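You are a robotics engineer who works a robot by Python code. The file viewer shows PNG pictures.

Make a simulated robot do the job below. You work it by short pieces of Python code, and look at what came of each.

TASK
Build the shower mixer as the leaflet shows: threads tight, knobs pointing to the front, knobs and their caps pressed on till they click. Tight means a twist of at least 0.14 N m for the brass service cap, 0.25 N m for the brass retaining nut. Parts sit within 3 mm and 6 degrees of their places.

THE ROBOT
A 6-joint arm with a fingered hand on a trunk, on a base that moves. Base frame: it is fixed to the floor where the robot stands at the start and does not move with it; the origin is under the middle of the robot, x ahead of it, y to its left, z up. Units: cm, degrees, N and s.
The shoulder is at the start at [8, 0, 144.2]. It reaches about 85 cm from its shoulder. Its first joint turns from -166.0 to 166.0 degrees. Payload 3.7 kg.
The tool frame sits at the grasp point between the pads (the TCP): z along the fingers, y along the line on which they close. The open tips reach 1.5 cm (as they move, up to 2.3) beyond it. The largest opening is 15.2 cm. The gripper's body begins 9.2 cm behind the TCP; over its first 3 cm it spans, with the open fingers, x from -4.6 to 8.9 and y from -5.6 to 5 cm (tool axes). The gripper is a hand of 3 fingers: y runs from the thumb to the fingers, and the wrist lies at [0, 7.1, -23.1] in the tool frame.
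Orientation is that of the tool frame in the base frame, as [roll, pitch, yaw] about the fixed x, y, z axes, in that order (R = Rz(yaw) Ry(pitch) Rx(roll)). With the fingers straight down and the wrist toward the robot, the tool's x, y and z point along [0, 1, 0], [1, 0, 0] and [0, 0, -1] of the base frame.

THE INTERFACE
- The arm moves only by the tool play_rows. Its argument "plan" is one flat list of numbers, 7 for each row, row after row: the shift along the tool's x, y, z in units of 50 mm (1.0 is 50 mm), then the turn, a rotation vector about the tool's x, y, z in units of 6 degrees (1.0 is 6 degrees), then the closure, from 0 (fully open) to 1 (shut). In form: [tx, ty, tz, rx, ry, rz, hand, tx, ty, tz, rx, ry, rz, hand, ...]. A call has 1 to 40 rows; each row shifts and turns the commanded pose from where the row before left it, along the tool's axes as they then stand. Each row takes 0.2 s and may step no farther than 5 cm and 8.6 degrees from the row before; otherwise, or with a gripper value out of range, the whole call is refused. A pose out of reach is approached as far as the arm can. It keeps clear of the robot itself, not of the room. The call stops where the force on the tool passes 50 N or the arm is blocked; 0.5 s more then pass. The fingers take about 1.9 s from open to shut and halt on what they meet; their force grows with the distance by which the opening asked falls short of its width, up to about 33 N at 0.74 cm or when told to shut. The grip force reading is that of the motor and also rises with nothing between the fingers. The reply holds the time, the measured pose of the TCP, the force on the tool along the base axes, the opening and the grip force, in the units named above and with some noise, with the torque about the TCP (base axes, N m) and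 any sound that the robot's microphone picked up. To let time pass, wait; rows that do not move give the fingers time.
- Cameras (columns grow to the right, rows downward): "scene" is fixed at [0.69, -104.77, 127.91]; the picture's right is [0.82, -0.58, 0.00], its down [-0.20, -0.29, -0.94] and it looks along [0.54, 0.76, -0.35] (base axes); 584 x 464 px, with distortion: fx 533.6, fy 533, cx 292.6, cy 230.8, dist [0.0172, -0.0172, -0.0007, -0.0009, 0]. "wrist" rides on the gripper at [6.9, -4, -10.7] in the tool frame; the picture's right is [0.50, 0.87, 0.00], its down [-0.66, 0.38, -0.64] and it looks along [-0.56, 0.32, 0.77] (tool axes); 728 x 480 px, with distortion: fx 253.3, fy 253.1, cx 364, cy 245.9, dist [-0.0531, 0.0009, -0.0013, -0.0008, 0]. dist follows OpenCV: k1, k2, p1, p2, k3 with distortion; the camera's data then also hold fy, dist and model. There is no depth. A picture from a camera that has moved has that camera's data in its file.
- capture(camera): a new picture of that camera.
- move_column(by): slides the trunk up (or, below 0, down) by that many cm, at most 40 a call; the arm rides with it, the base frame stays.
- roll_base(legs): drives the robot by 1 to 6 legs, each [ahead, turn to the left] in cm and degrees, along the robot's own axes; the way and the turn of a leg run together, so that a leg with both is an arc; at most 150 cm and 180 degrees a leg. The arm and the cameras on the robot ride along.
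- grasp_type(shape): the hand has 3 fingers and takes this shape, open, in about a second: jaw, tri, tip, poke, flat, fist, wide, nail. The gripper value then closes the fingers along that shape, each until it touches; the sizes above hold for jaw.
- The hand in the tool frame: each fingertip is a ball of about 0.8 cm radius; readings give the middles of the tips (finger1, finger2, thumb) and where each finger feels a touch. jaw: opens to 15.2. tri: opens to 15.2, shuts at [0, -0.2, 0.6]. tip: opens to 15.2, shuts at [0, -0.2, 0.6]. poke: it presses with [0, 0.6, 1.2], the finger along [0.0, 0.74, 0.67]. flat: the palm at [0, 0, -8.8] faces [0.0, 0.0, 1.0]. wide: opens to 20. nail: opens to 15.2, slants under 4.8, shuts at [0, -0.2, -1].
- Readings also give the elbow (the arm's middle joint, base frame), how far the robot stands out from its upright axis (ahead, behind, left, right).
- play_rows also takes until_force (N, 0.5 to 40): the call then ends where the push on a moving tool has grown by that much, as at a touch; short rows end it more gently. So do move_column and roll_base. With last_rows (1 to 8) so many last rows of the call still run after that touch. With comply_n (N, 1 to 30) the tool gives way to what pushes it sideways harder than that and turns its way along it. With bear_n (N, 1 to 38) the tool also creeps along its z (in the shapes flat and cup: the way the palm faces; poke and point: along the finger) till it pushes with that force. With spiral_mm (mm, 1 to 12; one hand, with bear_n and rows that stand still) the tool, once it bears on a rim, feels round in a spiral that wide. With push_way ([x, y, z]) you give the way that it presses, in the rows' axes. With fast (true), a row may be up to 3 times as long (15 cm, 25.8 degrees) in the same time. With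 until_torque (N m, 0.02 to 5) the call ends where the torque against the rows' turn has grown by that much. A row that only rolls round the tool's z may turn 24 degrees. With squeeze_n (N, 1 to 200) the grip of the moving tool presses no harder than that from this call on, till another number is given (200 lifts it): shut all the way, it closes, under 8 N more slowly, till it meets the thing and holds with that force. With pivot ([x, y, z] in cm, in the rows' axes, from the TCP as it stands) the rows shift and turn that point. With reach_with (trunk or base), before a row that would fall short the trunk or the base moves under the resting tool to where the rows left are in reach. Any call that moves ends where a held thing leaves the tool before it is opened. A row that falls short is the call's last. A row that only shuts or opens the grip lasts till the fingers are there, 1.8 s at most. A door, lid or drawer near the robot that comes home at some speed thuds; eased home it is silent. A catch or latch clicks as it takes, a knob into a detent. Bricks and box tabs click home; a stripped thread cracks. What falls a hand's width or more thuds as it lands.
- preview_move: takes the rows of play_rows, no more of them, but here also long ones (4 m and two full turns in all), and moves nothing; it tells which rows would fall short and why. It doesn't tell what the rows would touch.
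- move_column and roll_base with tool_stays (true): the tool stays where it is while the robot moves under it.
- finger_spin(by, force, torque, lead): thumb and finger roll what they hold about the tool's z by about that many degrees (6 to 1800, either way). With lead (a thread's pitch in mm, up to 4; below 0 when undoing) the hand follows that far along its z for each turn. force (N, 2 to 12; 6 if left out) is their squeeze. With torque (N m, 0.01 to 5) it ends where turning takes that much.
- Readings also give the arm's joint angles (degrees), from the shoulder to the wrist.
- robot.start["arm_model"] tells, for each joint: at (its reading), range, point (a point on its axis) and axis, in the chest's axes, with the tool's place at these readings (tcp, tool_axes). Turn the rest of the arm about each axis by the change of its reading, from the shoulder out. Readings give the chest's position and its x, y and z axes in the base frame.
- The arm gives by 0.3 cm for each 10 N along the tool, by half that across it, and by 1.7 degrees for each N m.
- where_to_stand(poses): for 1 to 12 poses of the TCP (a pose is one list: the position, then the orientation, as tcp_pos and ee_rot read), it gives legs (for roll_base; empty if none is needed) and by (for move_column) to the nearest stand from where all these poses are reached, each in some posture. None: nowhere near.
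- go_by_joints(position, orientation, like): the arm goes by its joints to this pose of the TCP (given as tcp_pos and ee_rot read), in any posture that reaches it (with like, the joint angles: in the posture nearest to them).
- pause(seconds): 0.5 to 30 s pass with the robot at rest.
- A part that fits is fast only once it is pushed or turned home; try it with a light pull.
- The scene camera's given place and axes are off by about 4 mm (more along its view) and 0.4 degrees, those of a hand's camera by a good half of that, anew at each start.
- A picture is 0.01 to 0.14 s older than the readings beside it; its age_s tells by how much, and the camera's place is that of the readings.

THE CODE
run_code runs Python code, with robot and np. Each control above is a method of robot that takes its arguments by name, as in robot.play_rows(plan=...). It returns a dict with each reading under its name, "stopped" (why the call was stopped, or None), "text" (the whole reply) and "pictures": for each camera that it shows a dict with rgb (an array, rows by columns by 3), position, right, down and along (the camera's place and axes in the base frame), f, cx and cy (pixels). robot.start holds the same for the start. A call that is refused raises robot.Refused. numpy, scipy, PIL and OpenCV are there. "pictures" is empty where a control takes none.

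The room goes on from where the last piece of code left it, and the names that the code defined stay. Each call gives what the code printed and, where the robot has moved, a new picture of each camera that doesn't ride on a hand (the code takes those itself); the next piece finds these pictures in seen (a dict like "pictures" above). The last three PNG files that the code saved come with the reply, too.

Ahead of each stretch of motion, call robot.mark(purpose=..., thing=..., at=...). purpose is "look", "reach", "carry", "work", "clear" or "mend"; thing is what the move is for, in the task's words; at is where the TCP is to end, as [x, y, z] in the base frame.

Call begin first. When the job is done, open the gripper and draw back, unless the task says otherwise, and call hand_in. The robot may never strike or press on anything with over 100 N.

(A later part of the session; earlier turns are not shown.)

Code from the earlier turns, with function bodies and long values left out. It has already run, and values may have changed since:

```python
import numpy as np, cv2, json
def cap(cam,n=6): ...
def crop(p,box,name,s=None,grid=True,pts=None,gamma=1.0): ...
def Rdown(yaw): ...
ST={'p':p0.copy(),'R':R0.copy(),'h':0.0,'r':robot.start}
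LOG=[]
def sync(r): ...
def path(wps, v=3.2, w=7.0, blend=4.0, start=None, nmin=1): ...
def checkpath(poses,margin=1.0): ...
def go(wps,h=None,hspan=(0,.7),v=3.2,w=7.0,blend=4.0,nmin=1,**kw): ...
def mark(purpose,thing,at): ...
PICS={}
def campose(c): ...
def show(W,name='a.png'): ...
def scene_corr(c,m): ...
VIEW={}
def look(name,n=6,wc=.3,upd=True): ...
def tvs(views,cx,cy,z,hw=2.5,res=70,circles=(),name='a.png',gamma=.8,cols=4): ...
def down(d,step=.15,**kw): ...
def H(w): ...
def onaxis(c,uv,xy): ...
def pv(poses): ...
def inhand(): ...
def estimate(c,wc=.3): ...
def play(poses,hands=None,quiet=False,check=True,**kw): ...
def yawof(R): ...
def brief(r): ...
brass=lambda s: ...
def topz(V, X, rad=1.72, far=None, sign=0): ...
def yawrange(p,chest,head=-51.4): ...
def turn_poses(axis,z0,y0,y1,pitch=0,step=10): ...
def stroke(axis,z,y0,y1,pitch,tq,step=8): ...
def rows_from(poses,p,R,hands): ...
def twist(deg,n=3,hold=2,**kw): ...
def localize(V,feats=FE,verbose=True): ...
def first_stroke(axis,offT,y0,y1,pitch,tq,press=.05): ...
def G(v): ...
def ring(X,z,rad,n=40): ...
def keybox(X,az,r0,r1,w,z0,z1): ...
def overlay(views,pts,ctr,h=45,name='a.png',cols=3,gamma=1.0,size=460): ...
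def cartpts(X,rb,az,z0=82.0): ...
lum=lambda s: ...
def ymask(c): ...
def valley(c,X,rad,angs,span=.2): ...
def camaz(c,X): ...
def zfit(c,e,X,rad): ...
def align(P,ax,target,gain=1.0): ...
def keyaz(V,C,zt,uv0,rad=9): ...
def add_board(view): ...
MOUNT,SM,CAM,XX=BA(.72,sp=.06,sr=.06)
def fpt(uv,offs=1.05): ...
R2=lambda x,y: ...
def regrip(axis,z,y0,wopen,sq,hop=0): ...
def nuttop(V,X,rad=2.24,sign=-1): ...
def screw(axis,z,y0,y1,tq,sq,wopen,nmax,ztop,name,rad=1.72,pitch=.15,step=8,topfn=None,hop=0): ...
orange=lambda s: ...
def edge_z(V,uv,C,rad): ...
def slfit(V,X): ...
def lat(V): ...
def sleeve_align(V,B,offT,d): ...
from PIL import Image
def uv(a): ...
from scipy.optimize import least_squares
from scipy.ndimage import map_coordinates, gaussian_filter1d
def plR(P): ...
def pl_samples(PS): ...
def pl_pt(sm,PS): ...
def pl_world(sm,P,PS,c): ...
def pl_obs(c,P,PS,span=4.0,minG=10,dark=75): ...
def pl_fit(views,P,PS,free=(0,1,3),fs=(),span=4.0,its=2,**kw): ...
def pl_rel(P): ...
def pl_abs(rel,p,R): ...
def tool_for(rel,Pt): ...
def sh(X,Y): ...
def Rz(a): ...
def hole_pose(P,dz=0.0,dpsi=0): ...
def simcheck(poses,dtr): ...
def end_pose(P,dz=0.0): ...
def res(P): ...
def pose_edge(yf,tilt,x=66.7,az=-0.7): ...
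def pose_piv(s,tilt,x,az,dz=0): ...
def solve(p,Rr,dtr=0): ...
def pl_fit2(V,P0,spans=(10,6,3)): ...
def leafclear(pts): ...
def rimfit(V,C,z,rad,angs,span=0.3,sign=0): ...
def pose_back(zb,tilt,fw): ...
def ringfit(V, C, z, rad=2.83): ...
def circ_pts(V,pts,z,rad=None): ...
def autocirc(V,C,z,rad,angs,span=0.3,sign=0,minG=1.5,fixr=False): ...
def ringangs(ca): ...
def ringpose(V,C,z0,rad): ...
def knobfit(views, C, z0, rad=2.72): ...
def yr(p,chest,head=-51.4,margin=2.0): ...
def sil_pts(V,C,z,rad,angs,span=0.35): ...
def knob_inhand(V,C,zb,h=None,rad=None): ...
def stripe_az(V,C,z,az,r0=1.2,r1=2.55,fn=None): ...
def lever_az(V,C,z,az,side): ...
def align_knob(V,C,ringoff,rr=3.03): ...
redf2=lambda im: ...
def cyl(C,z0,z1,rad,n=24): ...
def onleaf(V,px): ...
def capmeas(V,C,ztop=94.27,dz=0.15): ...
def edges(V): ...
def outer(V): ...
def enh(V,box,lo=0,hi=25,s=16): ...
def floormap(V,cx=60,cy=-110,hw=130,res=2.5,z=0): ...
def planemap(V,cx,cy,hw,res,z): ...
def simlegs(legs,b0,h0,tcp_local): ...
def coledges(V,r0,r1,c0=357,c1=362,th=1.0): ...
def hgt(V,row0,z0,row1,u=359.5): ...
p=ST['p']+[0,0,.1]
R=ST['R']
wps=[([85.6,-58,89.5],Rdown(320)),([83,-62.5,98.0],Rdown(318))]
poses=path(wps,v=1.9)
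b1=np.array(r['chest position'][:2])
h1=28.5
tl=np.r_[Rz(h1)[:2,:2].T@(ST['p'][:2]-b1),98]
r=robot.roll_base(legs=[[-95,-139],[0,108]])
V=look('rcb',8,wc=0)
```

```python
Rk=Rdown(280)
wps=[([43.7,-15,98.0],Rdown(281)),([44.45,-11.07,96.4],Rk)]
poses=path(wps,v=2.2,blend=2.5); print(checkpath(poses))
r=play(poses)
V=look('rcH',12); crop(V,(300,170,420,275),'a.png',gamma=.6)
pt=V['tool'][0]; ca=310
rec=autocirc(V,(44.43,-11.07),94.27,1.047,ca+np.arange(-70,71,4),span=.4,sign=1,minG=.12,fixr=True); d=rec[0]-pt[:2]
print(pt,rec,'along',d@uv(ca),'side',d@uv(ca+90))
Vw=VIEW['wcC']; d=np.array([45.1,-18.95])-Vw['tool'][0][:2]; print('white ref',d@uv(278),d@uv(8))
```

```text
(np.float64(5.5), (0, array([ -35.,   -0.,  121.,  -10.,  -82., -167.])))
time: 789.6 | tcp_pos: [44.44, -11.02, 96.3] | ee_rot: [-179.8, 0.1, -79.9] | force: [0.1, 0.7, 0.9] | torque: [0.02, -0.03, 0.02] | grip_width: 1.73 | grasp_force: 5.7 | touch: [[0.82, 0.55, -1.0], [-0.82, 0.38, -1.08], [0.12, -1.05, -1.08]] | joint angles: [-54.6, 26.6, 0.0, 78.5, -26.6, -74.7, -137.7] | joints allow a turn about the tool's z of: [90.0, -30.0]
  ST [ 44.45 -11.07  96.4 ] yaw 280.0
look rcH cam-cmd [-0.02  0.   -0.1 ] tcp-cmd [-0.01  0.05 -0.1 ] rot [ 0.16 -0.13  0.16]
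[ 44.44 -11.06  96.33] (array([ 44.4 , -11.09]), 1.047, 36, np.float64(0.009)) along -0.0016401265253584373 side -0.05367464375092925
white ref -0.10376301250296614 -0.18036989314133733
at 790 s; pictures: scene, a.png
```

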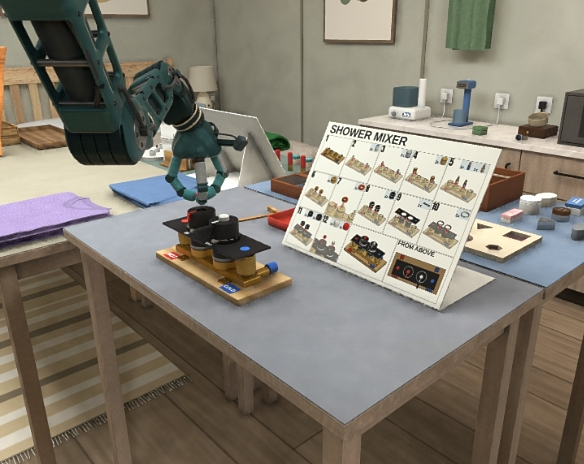

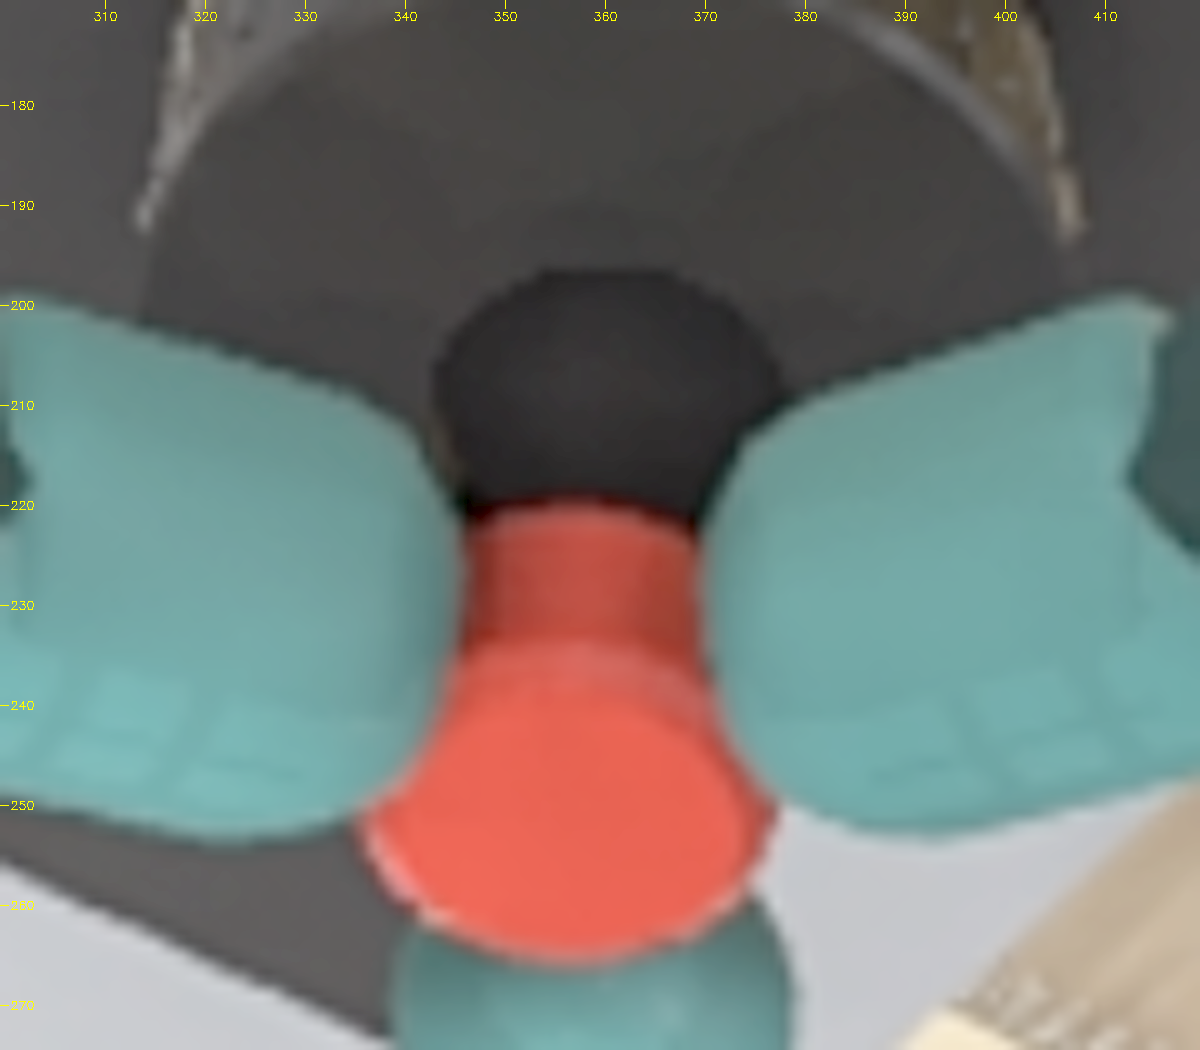

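```python
p=ST['p'].copy(); q=np.r_[p[:2]-.11*uv(40)+.08*uv(310),94.65]
mark('carry','red cap',[q[0],q[1],94.1])
r=go([(q,ST['R'])],v=.8)
V=look('rcH2',20)
def arcfit(V,r0,r1,cols,sign,ch=None):
    g=V['rgb'].astype(float); g=g.mean(2) if ch is None else g[:,:,ch]; ys=[]
    for c in cols:
        gr=sign*gaussian_filter1d(g[r0:r1,c-1:c+2].mean(1),.8,order=1,mode='nearest'); i=np.argmax(gr[1:-1])+1
        ys.append(r0+i+.5*(gr[i-1]-gr[i+1])/(gr[i-1]-2*gr[i]+gr[i+1]))
    cols=np.array(cols,float); s=least_squares(lambda a:a[1]+a[2]*(cols-a[0])**2-ys,[359,min(ys),.01],loss='cauchy',f_scale=.3)
    return s.x.round(2)[:2]
for k in ['wcC2','wcC3','wcC5','wcC6']: print(k,'outer',arcfit(VIEW[k],178,200,range(334,386),-1),'cap bottom',arcfit(VIEW[k],217,228,range(350,369),1))
print('red outer',arcfit(V,178,200,range(334,386),-1),'cap bottom',arcfit(V,216,227,range(348,368),1,0),'rim',arcfit(V,208,218,range(349,368),-1))
crop(V,(300,175,420,275),'a.png',gamma=.5)
```

```text
time: 790.9 | tcp_pos: [44.37, -11.17, 94.61] | ee_rot: [-179.8, 0.1, -79.9] | force: [-0.1, 0.0, -0.1] | torque: [-0.01, 0.02, 0.02] | grip_width: 1.72 | grasp_force: 4.9 | touch: [[0.82, 0.53, -1.14], [-0.78, 0.45, -1.13], [0.01, -1.1, -1.05]] | joint angles: [-54.5, 26.1, 0.0, 75.7, -27.0, -71.7, -136.2] | joints allow a turn about the tool's z of: [80.0, -30.0]
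  ST [ 44.4  -11.19  94.65] yaw 280.2
look rcH2 cam-cmd [ 0.01  0.01 -0.07] tcp-cmd [-0.03  0.02 -0.04] rot [-0.01  0.06  0.05]
wcC2 outer [358.96 183.09] cap bottom [359.91 221.68]
wcC3 outer [358.89 188.35] cap bottom [359.91 221.88]
wcC5 outer [358.81 188.95] cap bottom [360.02 222.63]
wcC6 outer [359.76 189.39] cap bottom [359.95 220.45]
red outer [357.4  184.01] cap bottom [356.4  220.66] rim [358.45 214.32]
at 791 s; pictures: scene, a.png
```

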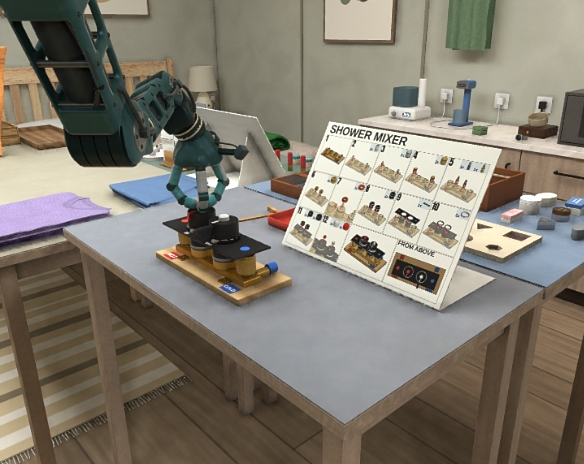

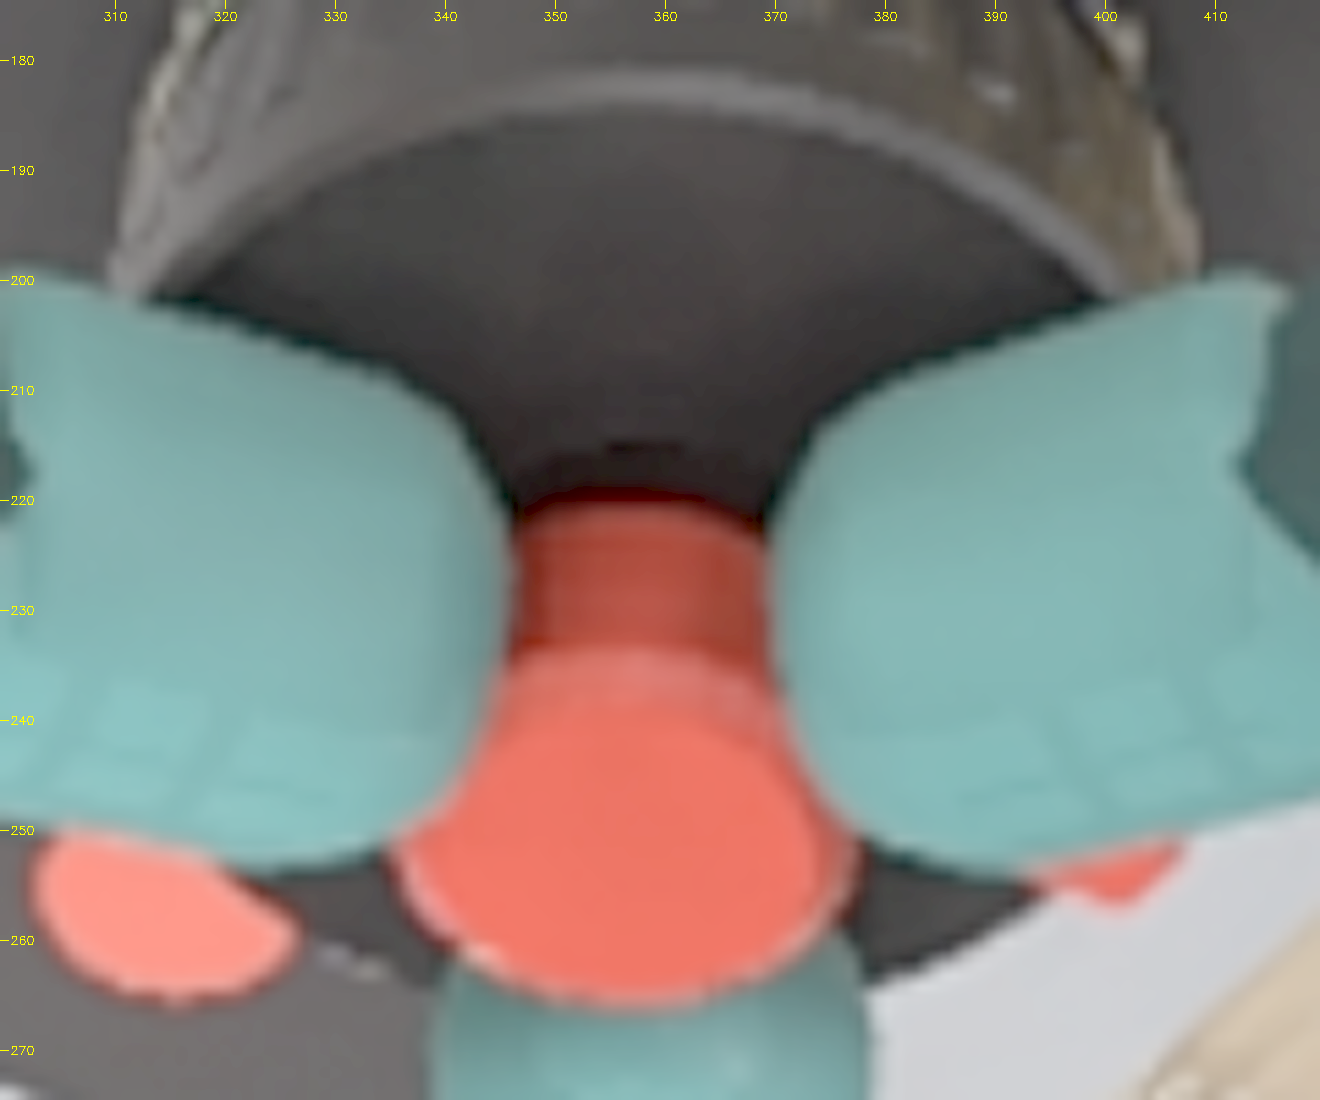

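```python
R=ST['R']; p=ST['p'].copy(); xy=p[:2]-.05*uv(40)
zs=np.arange(p[2]-.15,93.6,-.1)
r=play([(np.r_[xy,z],R) for z in zs],until_force=2.0)
V=look('rcH3',20,upd=False); print(r['fingertips'],campose(PICS['rcH3'])[0])
print('red outer',arcfit(V,178,200,range(334,386),-1),'cap bottom',arcfit(V,216,227,range(348,368),1,0))
crop(V,(300,175,420,275),'a.png',gamma=.5)
```

```text
time: 792.7 | tcp_pos: [44.38, -11.21, 94.26] | ee_rot: [-179.8, 0.1, -79.9] | force: [0.5, -0.2, 1.1] | torque: [-0.01, 0.01, 0.03] | grip_width: 1.72 | grasp_force: 5.0 | touch: [[0.89, 0.45, -0.87], [-0.76, 0.44, -0.93], [0.08, -1.07, -0.94]] | joint angles: [-54.6, 26.0, 0.0, 74.8, -27.2, -70.8, -135.7] | joints allow a turn about the tool's z of: [80.0, -30.0] | stopped in row 7: the force on the tool changed by as much as was asked; the commanded pose now lies on the row's line, as far along as the tool got
  ST [ 44.36 -11.21  94.13] yaw 280.2
look rcH3 cam-cmd [ 0.01 -0.02 -0.05] tcp-cmd [0.02 0.   0.13] rot [ 0.04 -0.06 -0.  ]
[[1.46, 0.76, -1.11], [-1.38, 0.83, -1.12], [-0.05, -1.62, -1.11]] [ 44.38 -11.23  94.07]
red outer [356.12 188.51] cap bottom [356.59 220.66]
at 793 s; pictures: scene, a.png
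```

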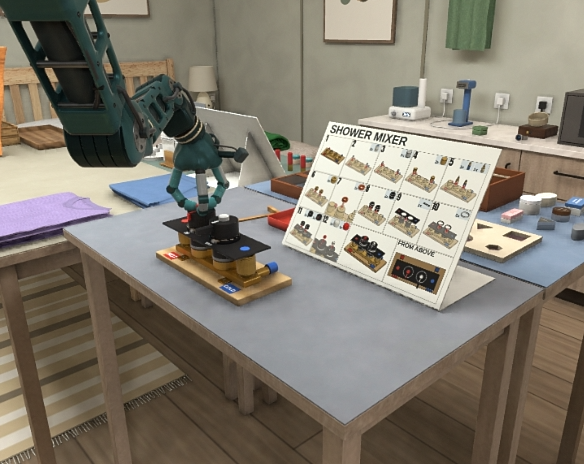

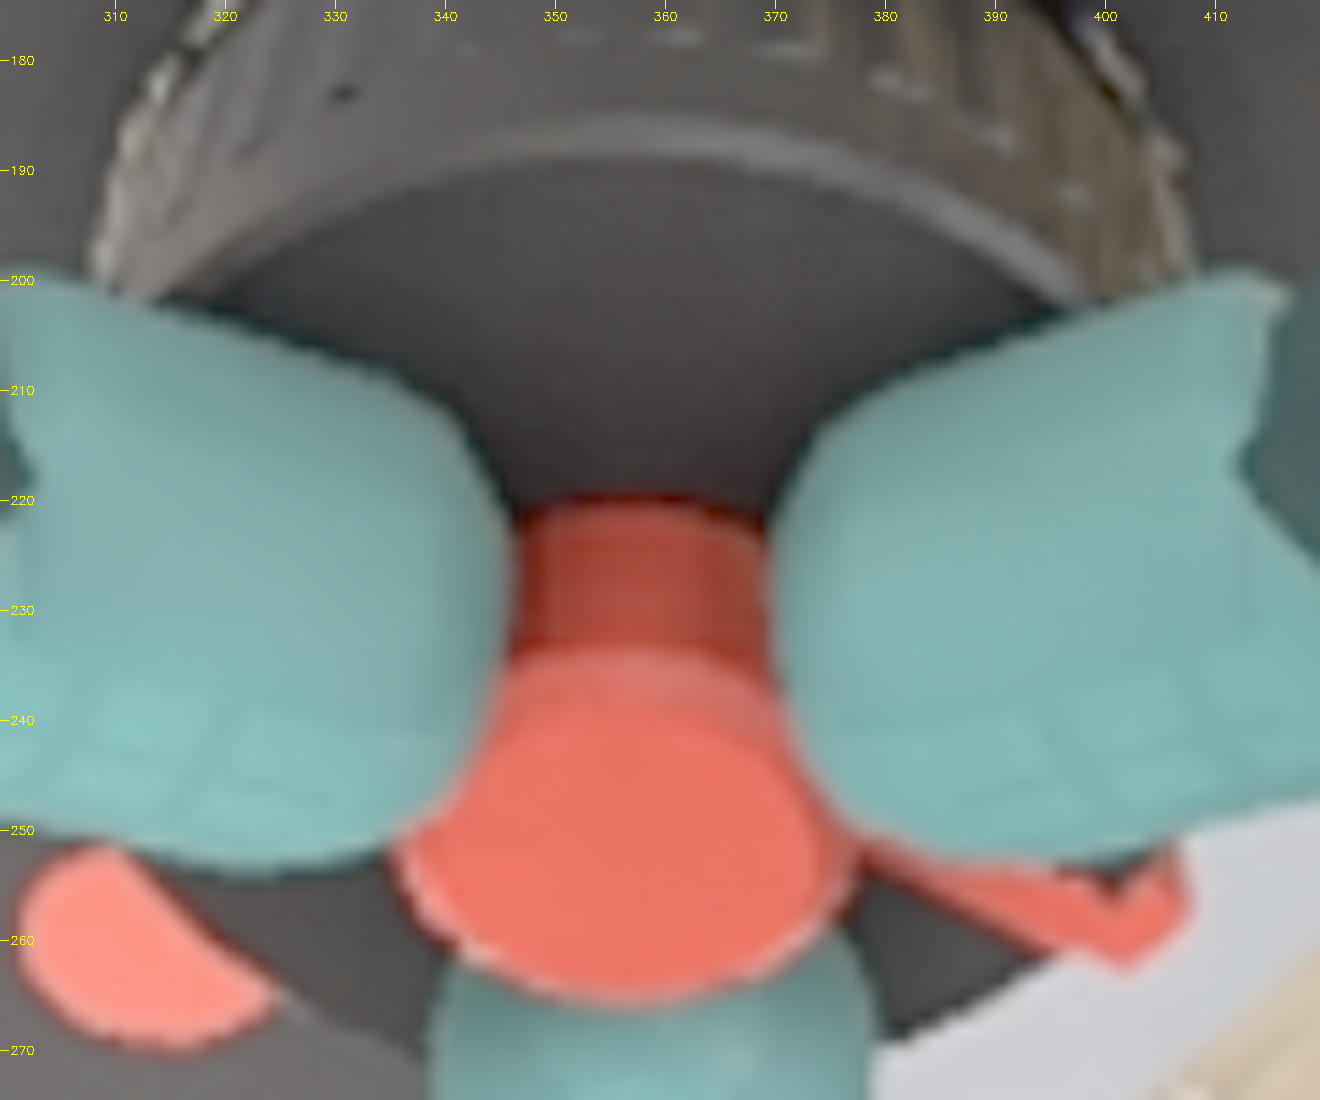

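```python
R=ST['R']; p=ST['p'].copy()
r=play([(p,R)]*3,[H(2.7)]*3)
V=look('rcH4',16,upd=False); print(r['fingertips'],campose(PICS['rcH4'])[0])
print('red outer',arcfit(V,178,200,range(334,386),-1),'cap bottom',arcfit(V,214,227,range(346,368),1,0),'bevel',arcfit(V,226,238,range(347,367),1,0))
crop(V,(300,175,420,285),'a.png',gamma=.55)
```

```text
time: 794.3 | tcp_pos: [44.37, -11.22, 94.26] | ee_rot: [-179.8, 0.1, -79.9] | force: [-0.4, 0.0, 1.3] | mean force: [-0.05, -0.05, 0.56] | torque: [0.01, -0.01, 0.03] | grip_width: 2.53 | grasp_force: 0.0 | joint angles: [-54.6, 26.0, 0.0, 74.8, -27.2, -70.8, -135.7] | joints allow a turn about the tool's z of: [80.0, -30.0]
  ST [ 44.36 -11.21  94.13] yaw 280.2
look rcH4 cam-cmd [ 0.01 -0.03 -0.05] tcp-cmd [ 0.01 -0.01  0.13] rot [ 0.04 -0.05 -0.01]
[[1.63, 0.99, -1.12], [-1.68, 0.93, -1.05], [0.08, -2.07, -1.07]] [ 44.37 -11.24  94.07]
red outer [356.16 188.61] cap bottom [356.95 219.68] bevel [356.24 231.32]
at 794 s; pictures: scene, a.png
```

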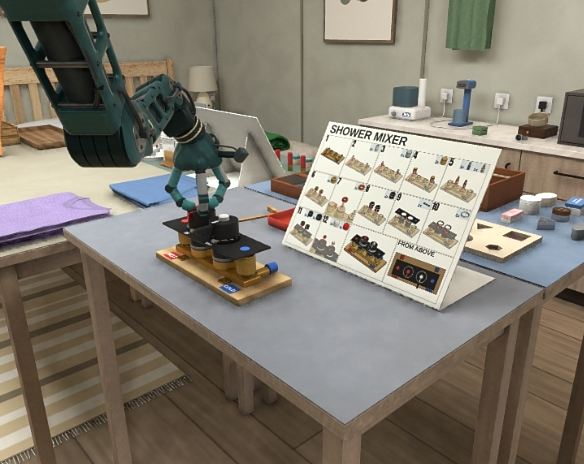

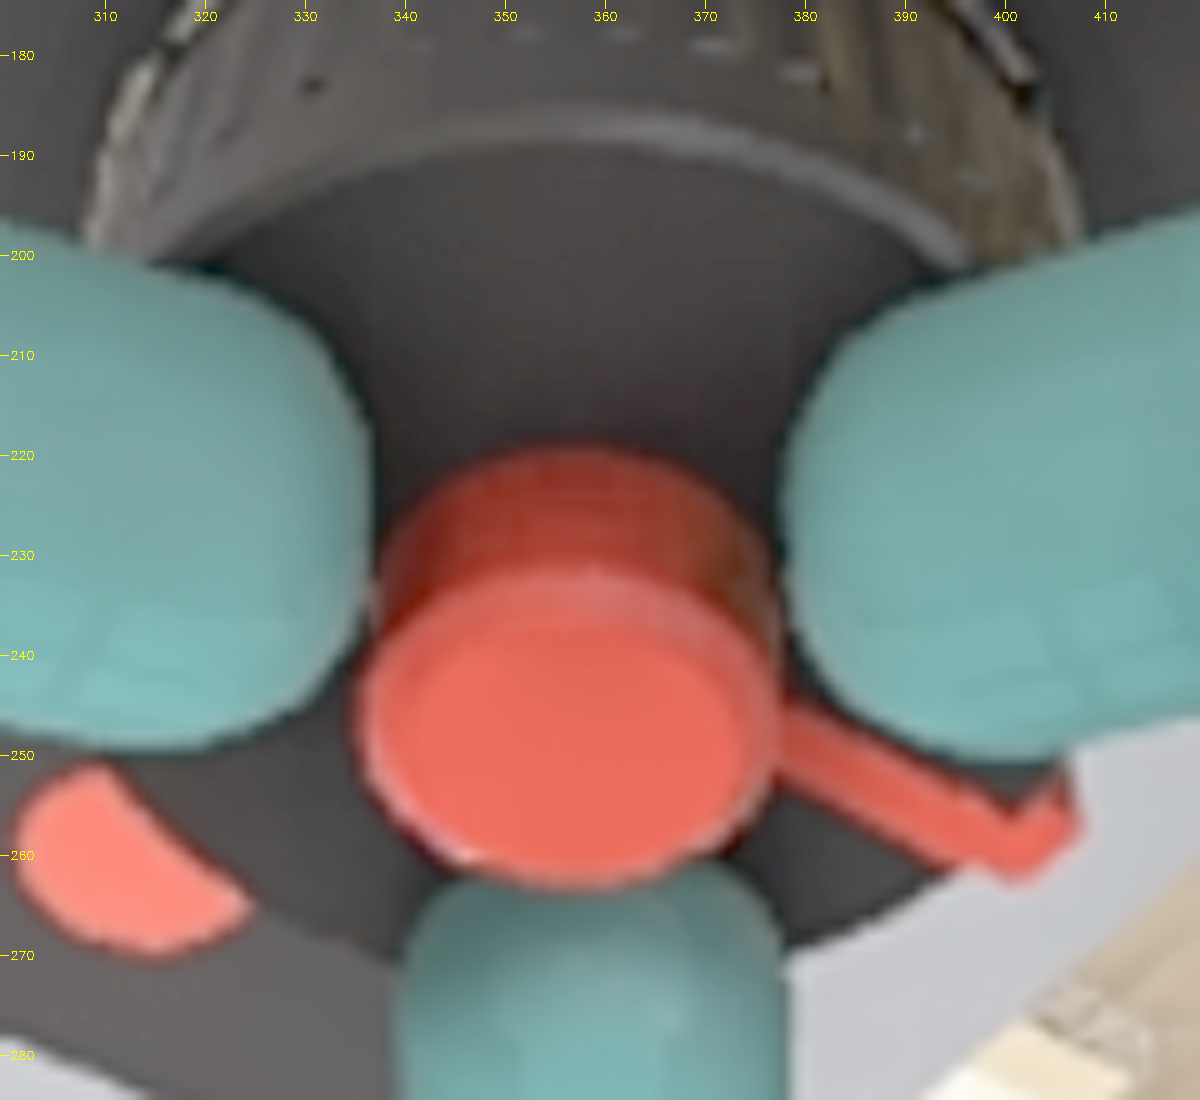

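```python
R=ST['R']; p=ST['p'].copy(); xy=p[:2]+.13*uv(40)
mark('work','red cap: press till it clicks',[xy[0],xy[1],95.0])
poses=[(np.r_[p[:2],94.7],R),(np.r_[p[:2],95.4],R),(np.r_[xy,95.75],R),(np.r_[xy,95.8],R),(np.r_[xy,95.8],R)]
r=play(poses,[H(2.7),H(2.7),H(2.7),H(1.8),1],squeeze_n=20)
if r['grip_width']<.4:
    zs=np.arange(95.55,93.7,-.15)
    r=play([(np.r_[xy,z],R) for z in zs],until_force=16)
    print(r.get('heard'))
V=look('rcH5',8,upd=False); crop(V,(300,175,420,285),'a.png',gamma=.55)
```

```text
time: 797.2 | tcp_pos: [44.59, -11.01, 95.89] | ee_rot: [-179.8, 0.1, -79.9] | force: [-0.8, -0.6, -0.5] | torque: [0.0, -0.01, 0.01] | grip_width: 0.01 | grasp_force: 19.7 | joint angles: [-54.5, 26.5, 0.0, 77.6, -26.7, -73.8, -137.4] | joints allow a turn about the tool's z of: [90.0, -30.0]
  ST [ 44.46 -11.13  95.8 ] yaw 280.2
time: 800.1 | tcp_pos: [44.6, -11.08, 95.12] | ee_rot: [-179.8, 0.0, -80.0] | force: [0.3, 0.8, 2.4] | torque: [-0.01, 0.05, 0.03] | grip_width: 0.01 | grasp_force: 20.7 | joint angles: [-54.6, 26.7, 0.0, 75.5, -27.1, -72.2, -136.4] | joints allow a turn about the tool's z of: [80.0, -30.0] | heard: snap | stopped in row 12: the force on the tool changed by as much as was asked; the commanded pose now lies on the row's line, as far along as the tool got
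  ST [ 44.46 -11.13  95.06] yaw 280.2
snap
look rcH5 cam-cmd [ 0.17 -0.01 -0.02] tcp-cmd [0.14 0.05 0.06] rot [-0.07 -0.07 -0.  ]
at 800 s; pictures: scene, a.png
```

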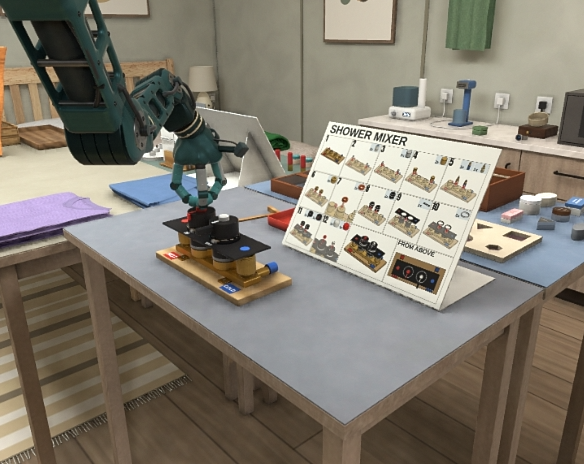

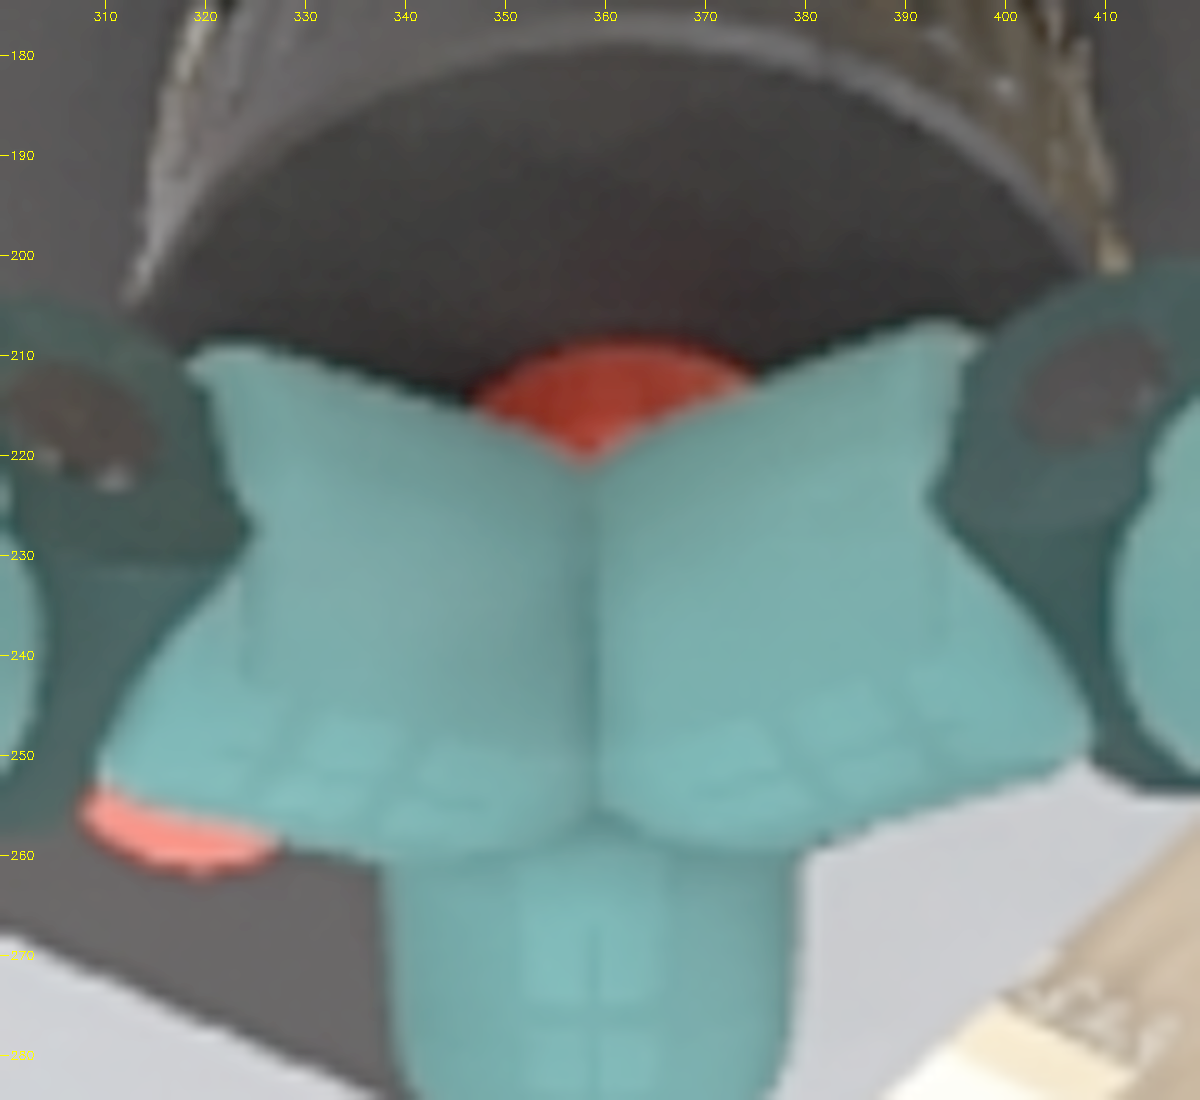

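```python
mark('clear','red cap',[43.5,-14,103])
poses=path([([44.46,-11.13,98.5],Rdown(280)),([43.5,-14,103],Rdown(278))],v=2.0,blend=2); n=len(poses); print(checkpath(poses),n)
hs=[1]+[max(0,1-(i+1)/(n-1)) for i in range(n-1)]
r=play(poses,hs)
V=look('fin1',16); show(V,'b.png')
tvs(['fin1'],44.8,-15,94.27,hw=9,res=55,circles=[(44.43,-11.07,2.77),(45.25,-19.05,2.77)],name='a.png',gamma=.6)
```

```text
(np.float64(25.3), (5, array([ -54.,   25.,   96.,  -26.,  -90., -144.]))) 6
time: 801.7 | tcp_pos: [43.53, -13.87, 103.07] | ee_rot: [-180.0, -0.2, -82.3] | force: [-0.5, -0.3, -0.9] | torque: [0.01, 0.02, -0.01] | grip_width: 5.32 | grasp_force: 0.1 | joint angles: [-53.7, 25.5, 0.0, 95.1, -26.5, -89.6, -143.7] | joints allow a turn about the tool's z of: [50.0, -30.0]
  ST [ 43.5 -14.  103. ] yaw 278.0
look fin1 cam-cmd [ 0.05 -0.05 -0.21] tcp-cmd [0.03 0.13 0.07] rot [-0.18  0.05 -0.17]
at 802 s; pictures: scene, b.png, a.png
```

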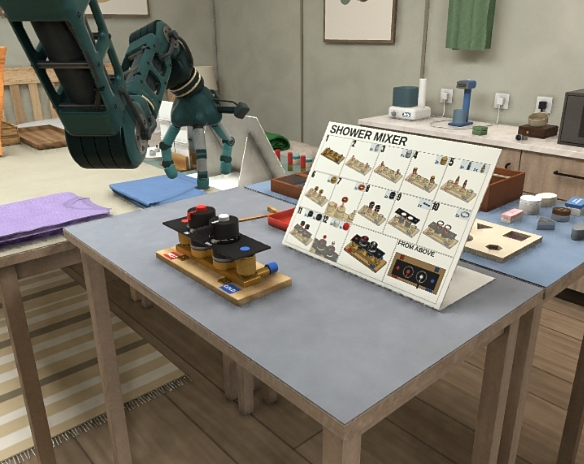

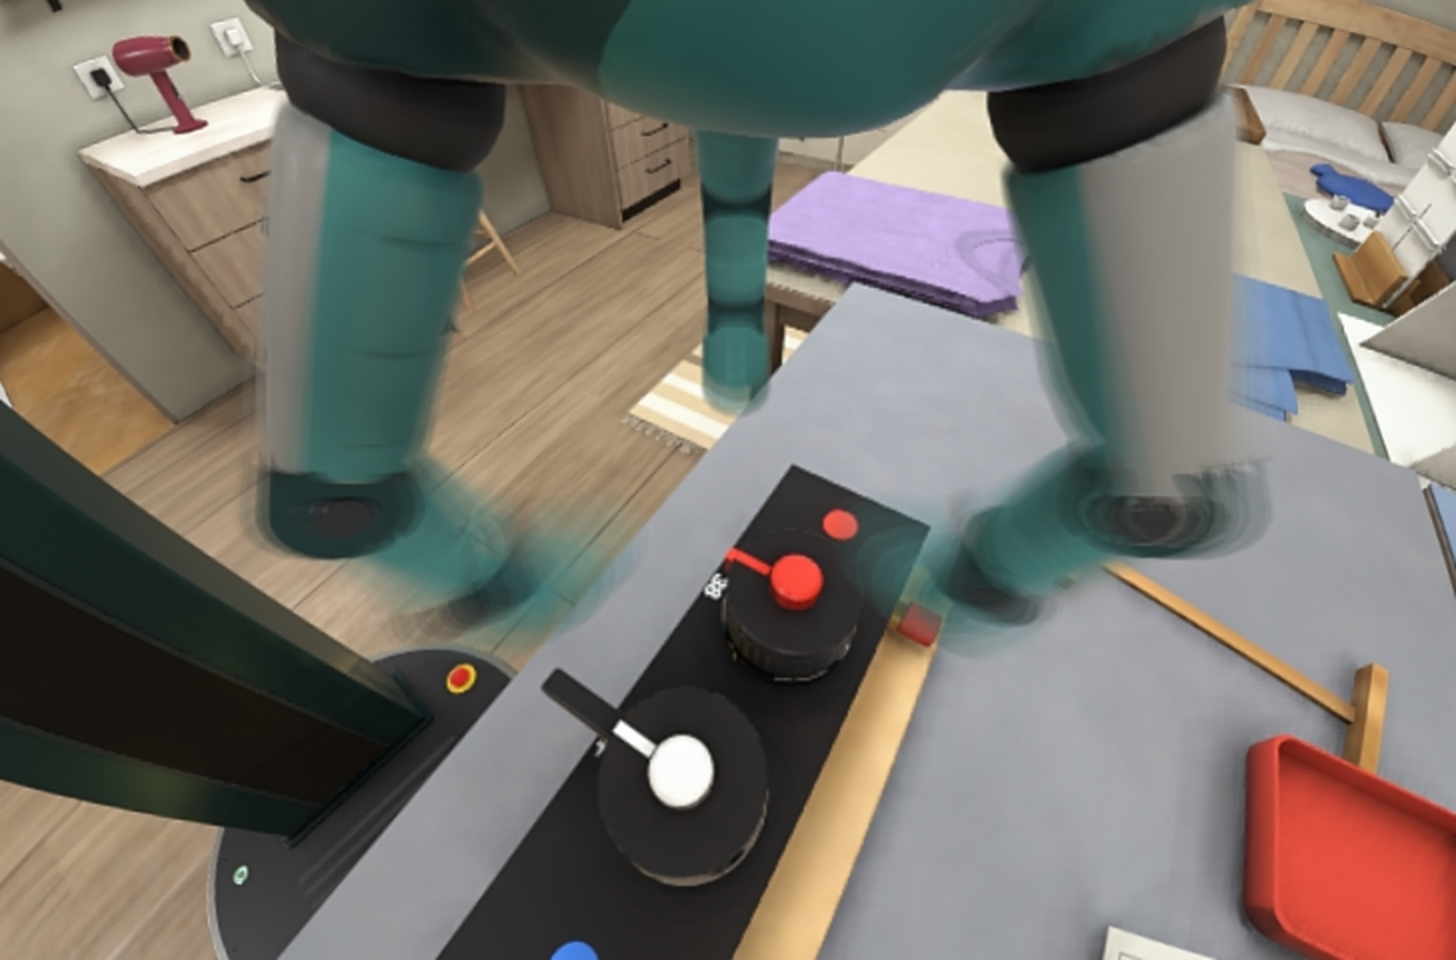

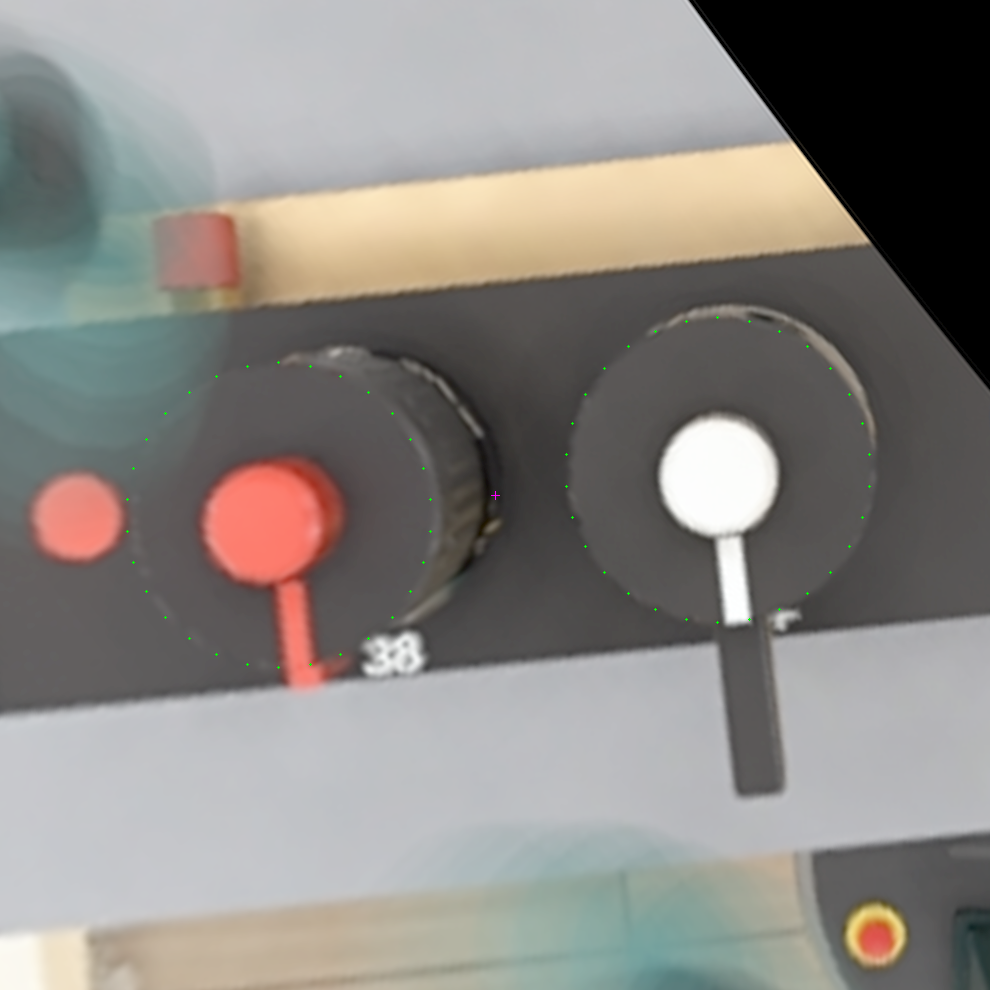

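```python
V=look('fin2',12)
print('red mark',stripe_az(V,(44.47,-11.1),94.3,186.2,r0=1.4,fn=lambda i:i[:,:,0]-i[:,:,1]),'white mark',stripe_az(V,(45.25,-19.08),94.3,186.2,r0=1.4))
mark('clear','shower mixer',[33,-25,106])
r=go([([33,-25,106],Rdown(285))],h=0,v=2.8)
S3=scene_corr(cap('scene',16),SM); S0=robot.start['pictures']['scene']
a=crop(S0,(130,170,330,320),None,s=5,grid=False); b=crop(S3,(130,170,330,320),None,s=5,grid=False)
Image.fromarray(np.vstack([a,b])).save('a.png')
Image.fromarray(np.hstack([S0['rgb'],S3['rgb']])).save('c.png')
V3=look('fin3',10); show(V3,'b.png')
```

```text
look fin2 cam-cmd [ 0.02 -0.04 -0.11] tcp-cmd [-0.    0.13  0.16] rot [-0.05  0.02 -0.04]
red mark (np.float64(186.14), np.float64(188.34)) white mark (np.float64(186.29), np.float64(187.69))
time: 804.8 | tcp_pos: [32.92, -24.92, 105.94] | ee_rot: [-179.9, 0.0, -75.1] | force: [0.1, -1.1, -0.4] | torque: [0.04, -0.04, 0.03] | grip_width: 15.13 | grasp_force: 0.2 | joint angles: [-55.0, 5.4, 0.0, 134.6, -24.1, -105.0, -155.8] | joints allow a turn about the tool's z of: [20.0, -20.0]
  ST [ 33. -25. 106.] yaw 285.0
look fin3 cam-cmd [-0.19  0.03 -0.07] tcp-cmd [-0.08  0.08 -0.06] rot [ 0.07 -0.05 -0.07]
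at 805 s; pictures: scene, a.png, c.png, b.png
```

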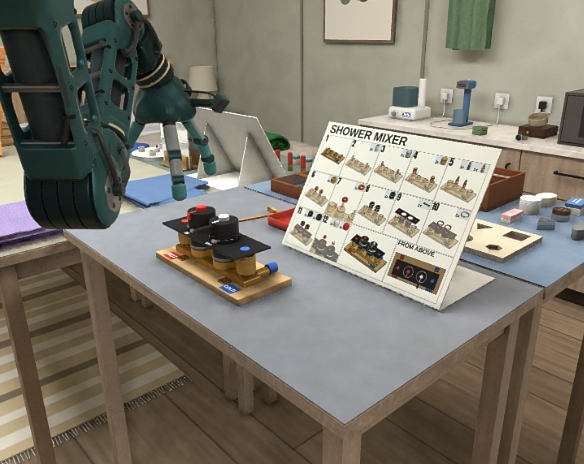

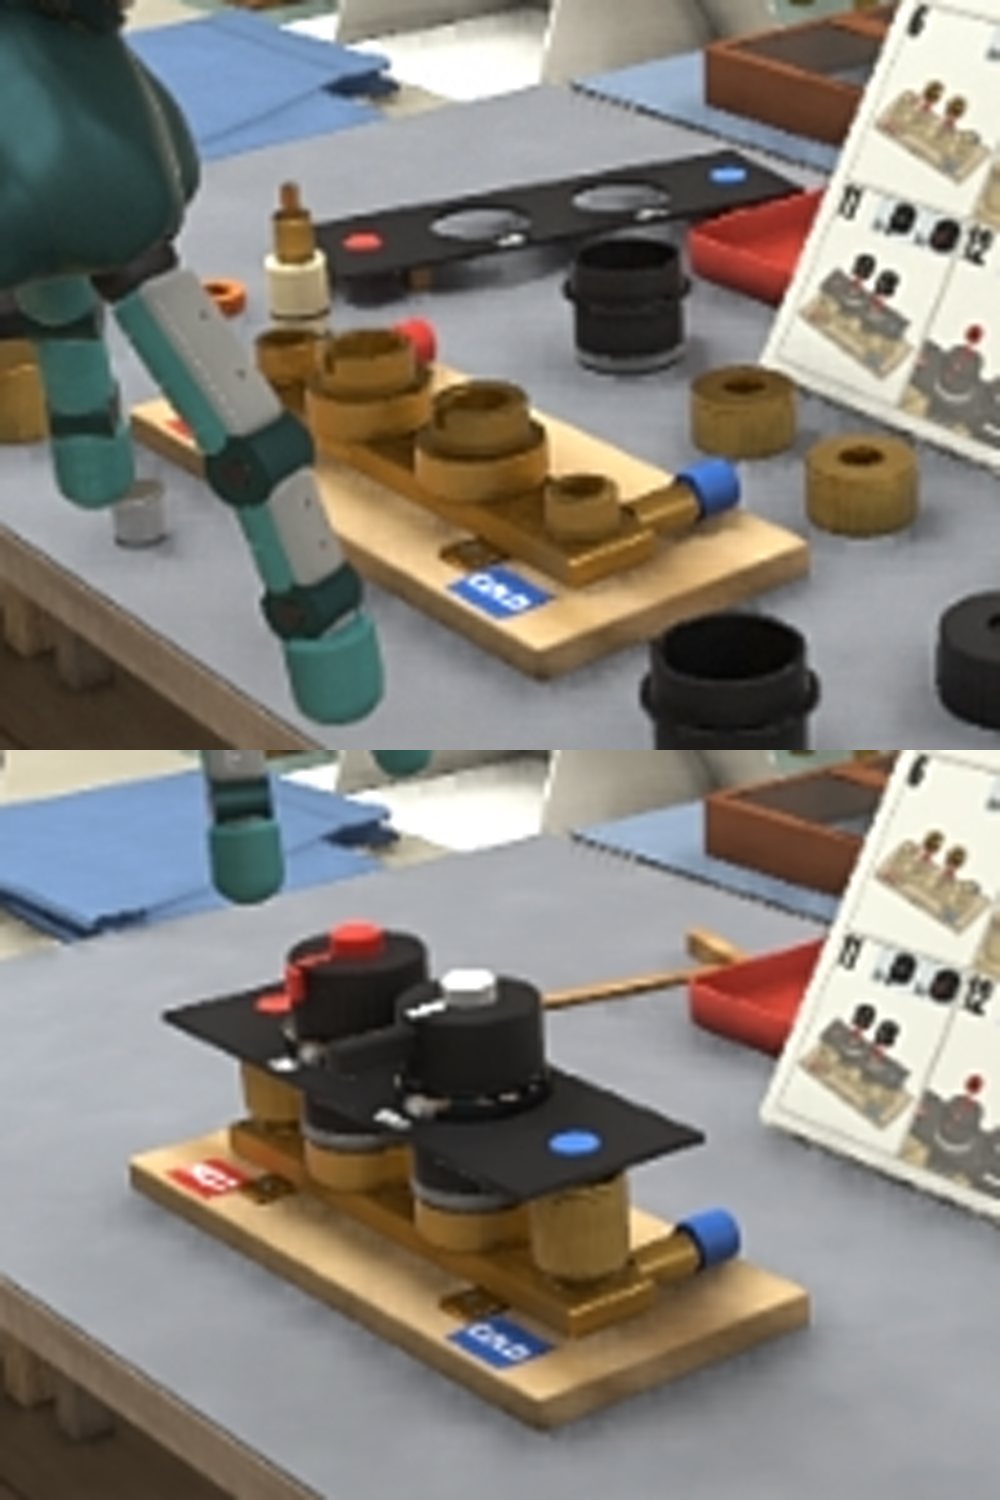

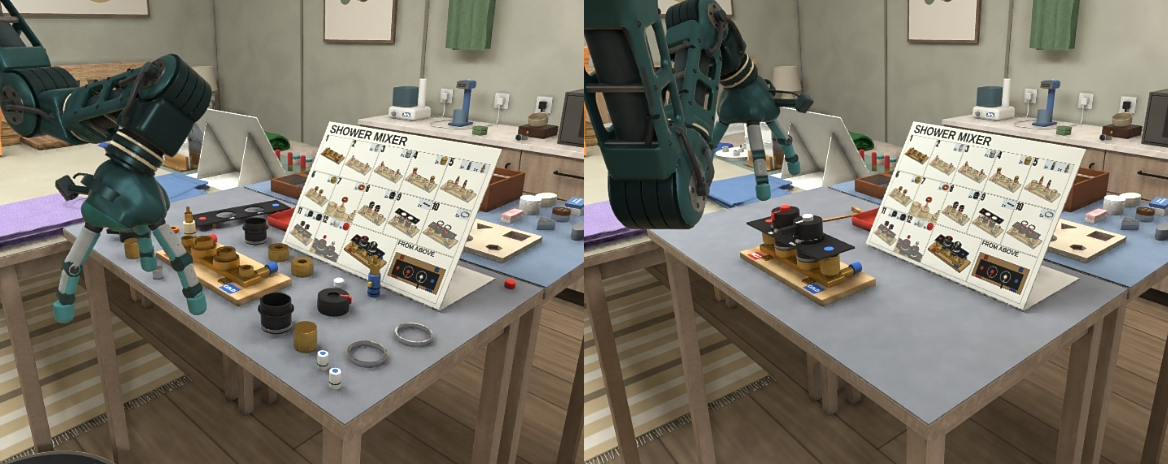

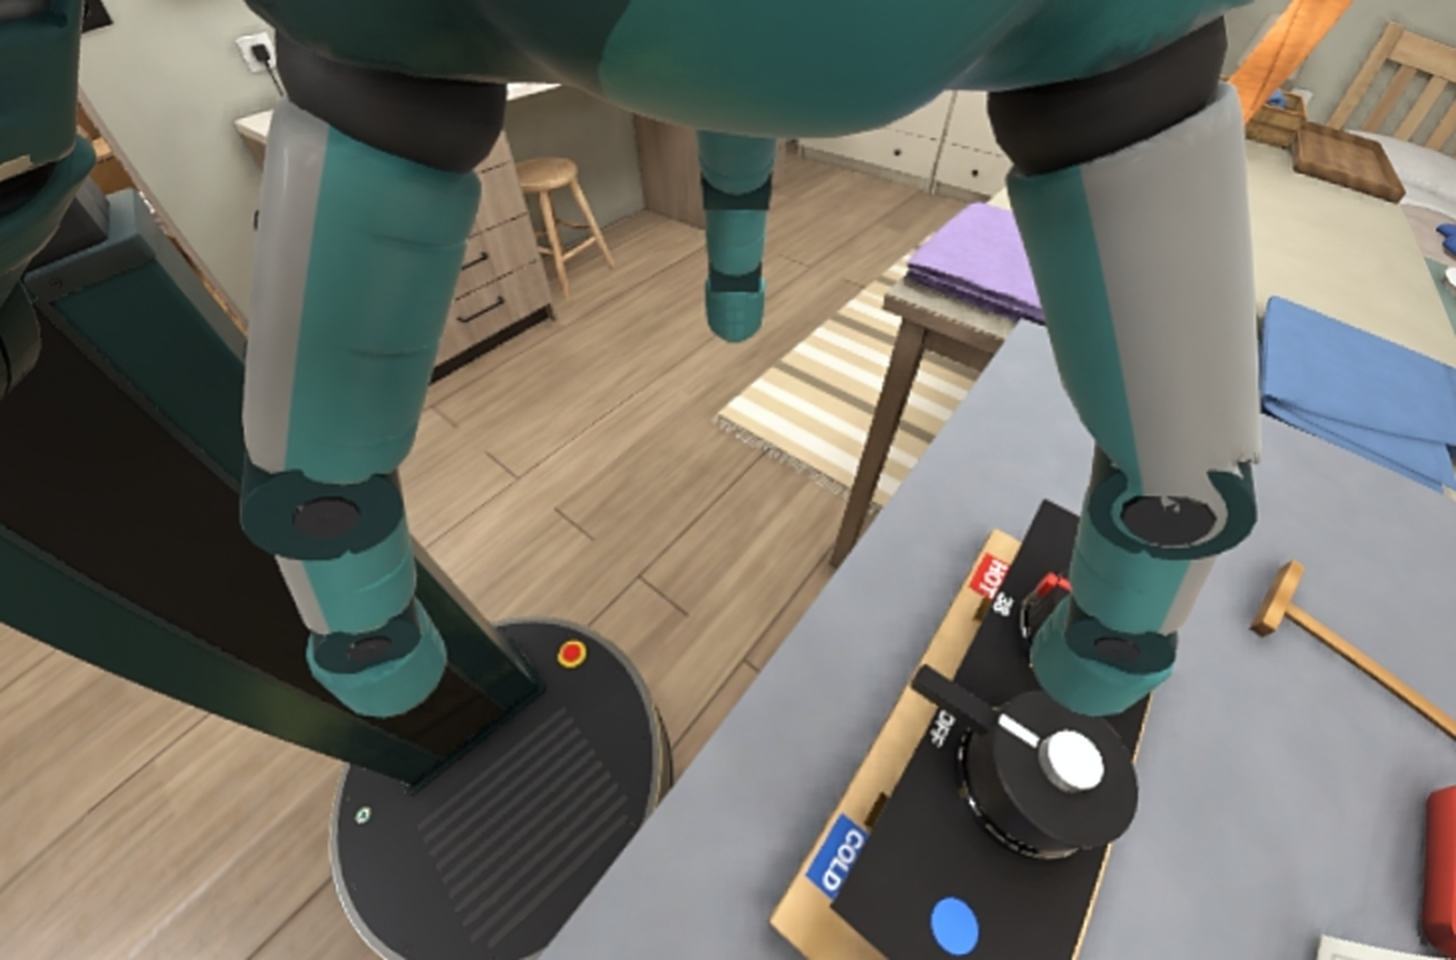

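Request:
hand_in()

```text
Handed in.
```

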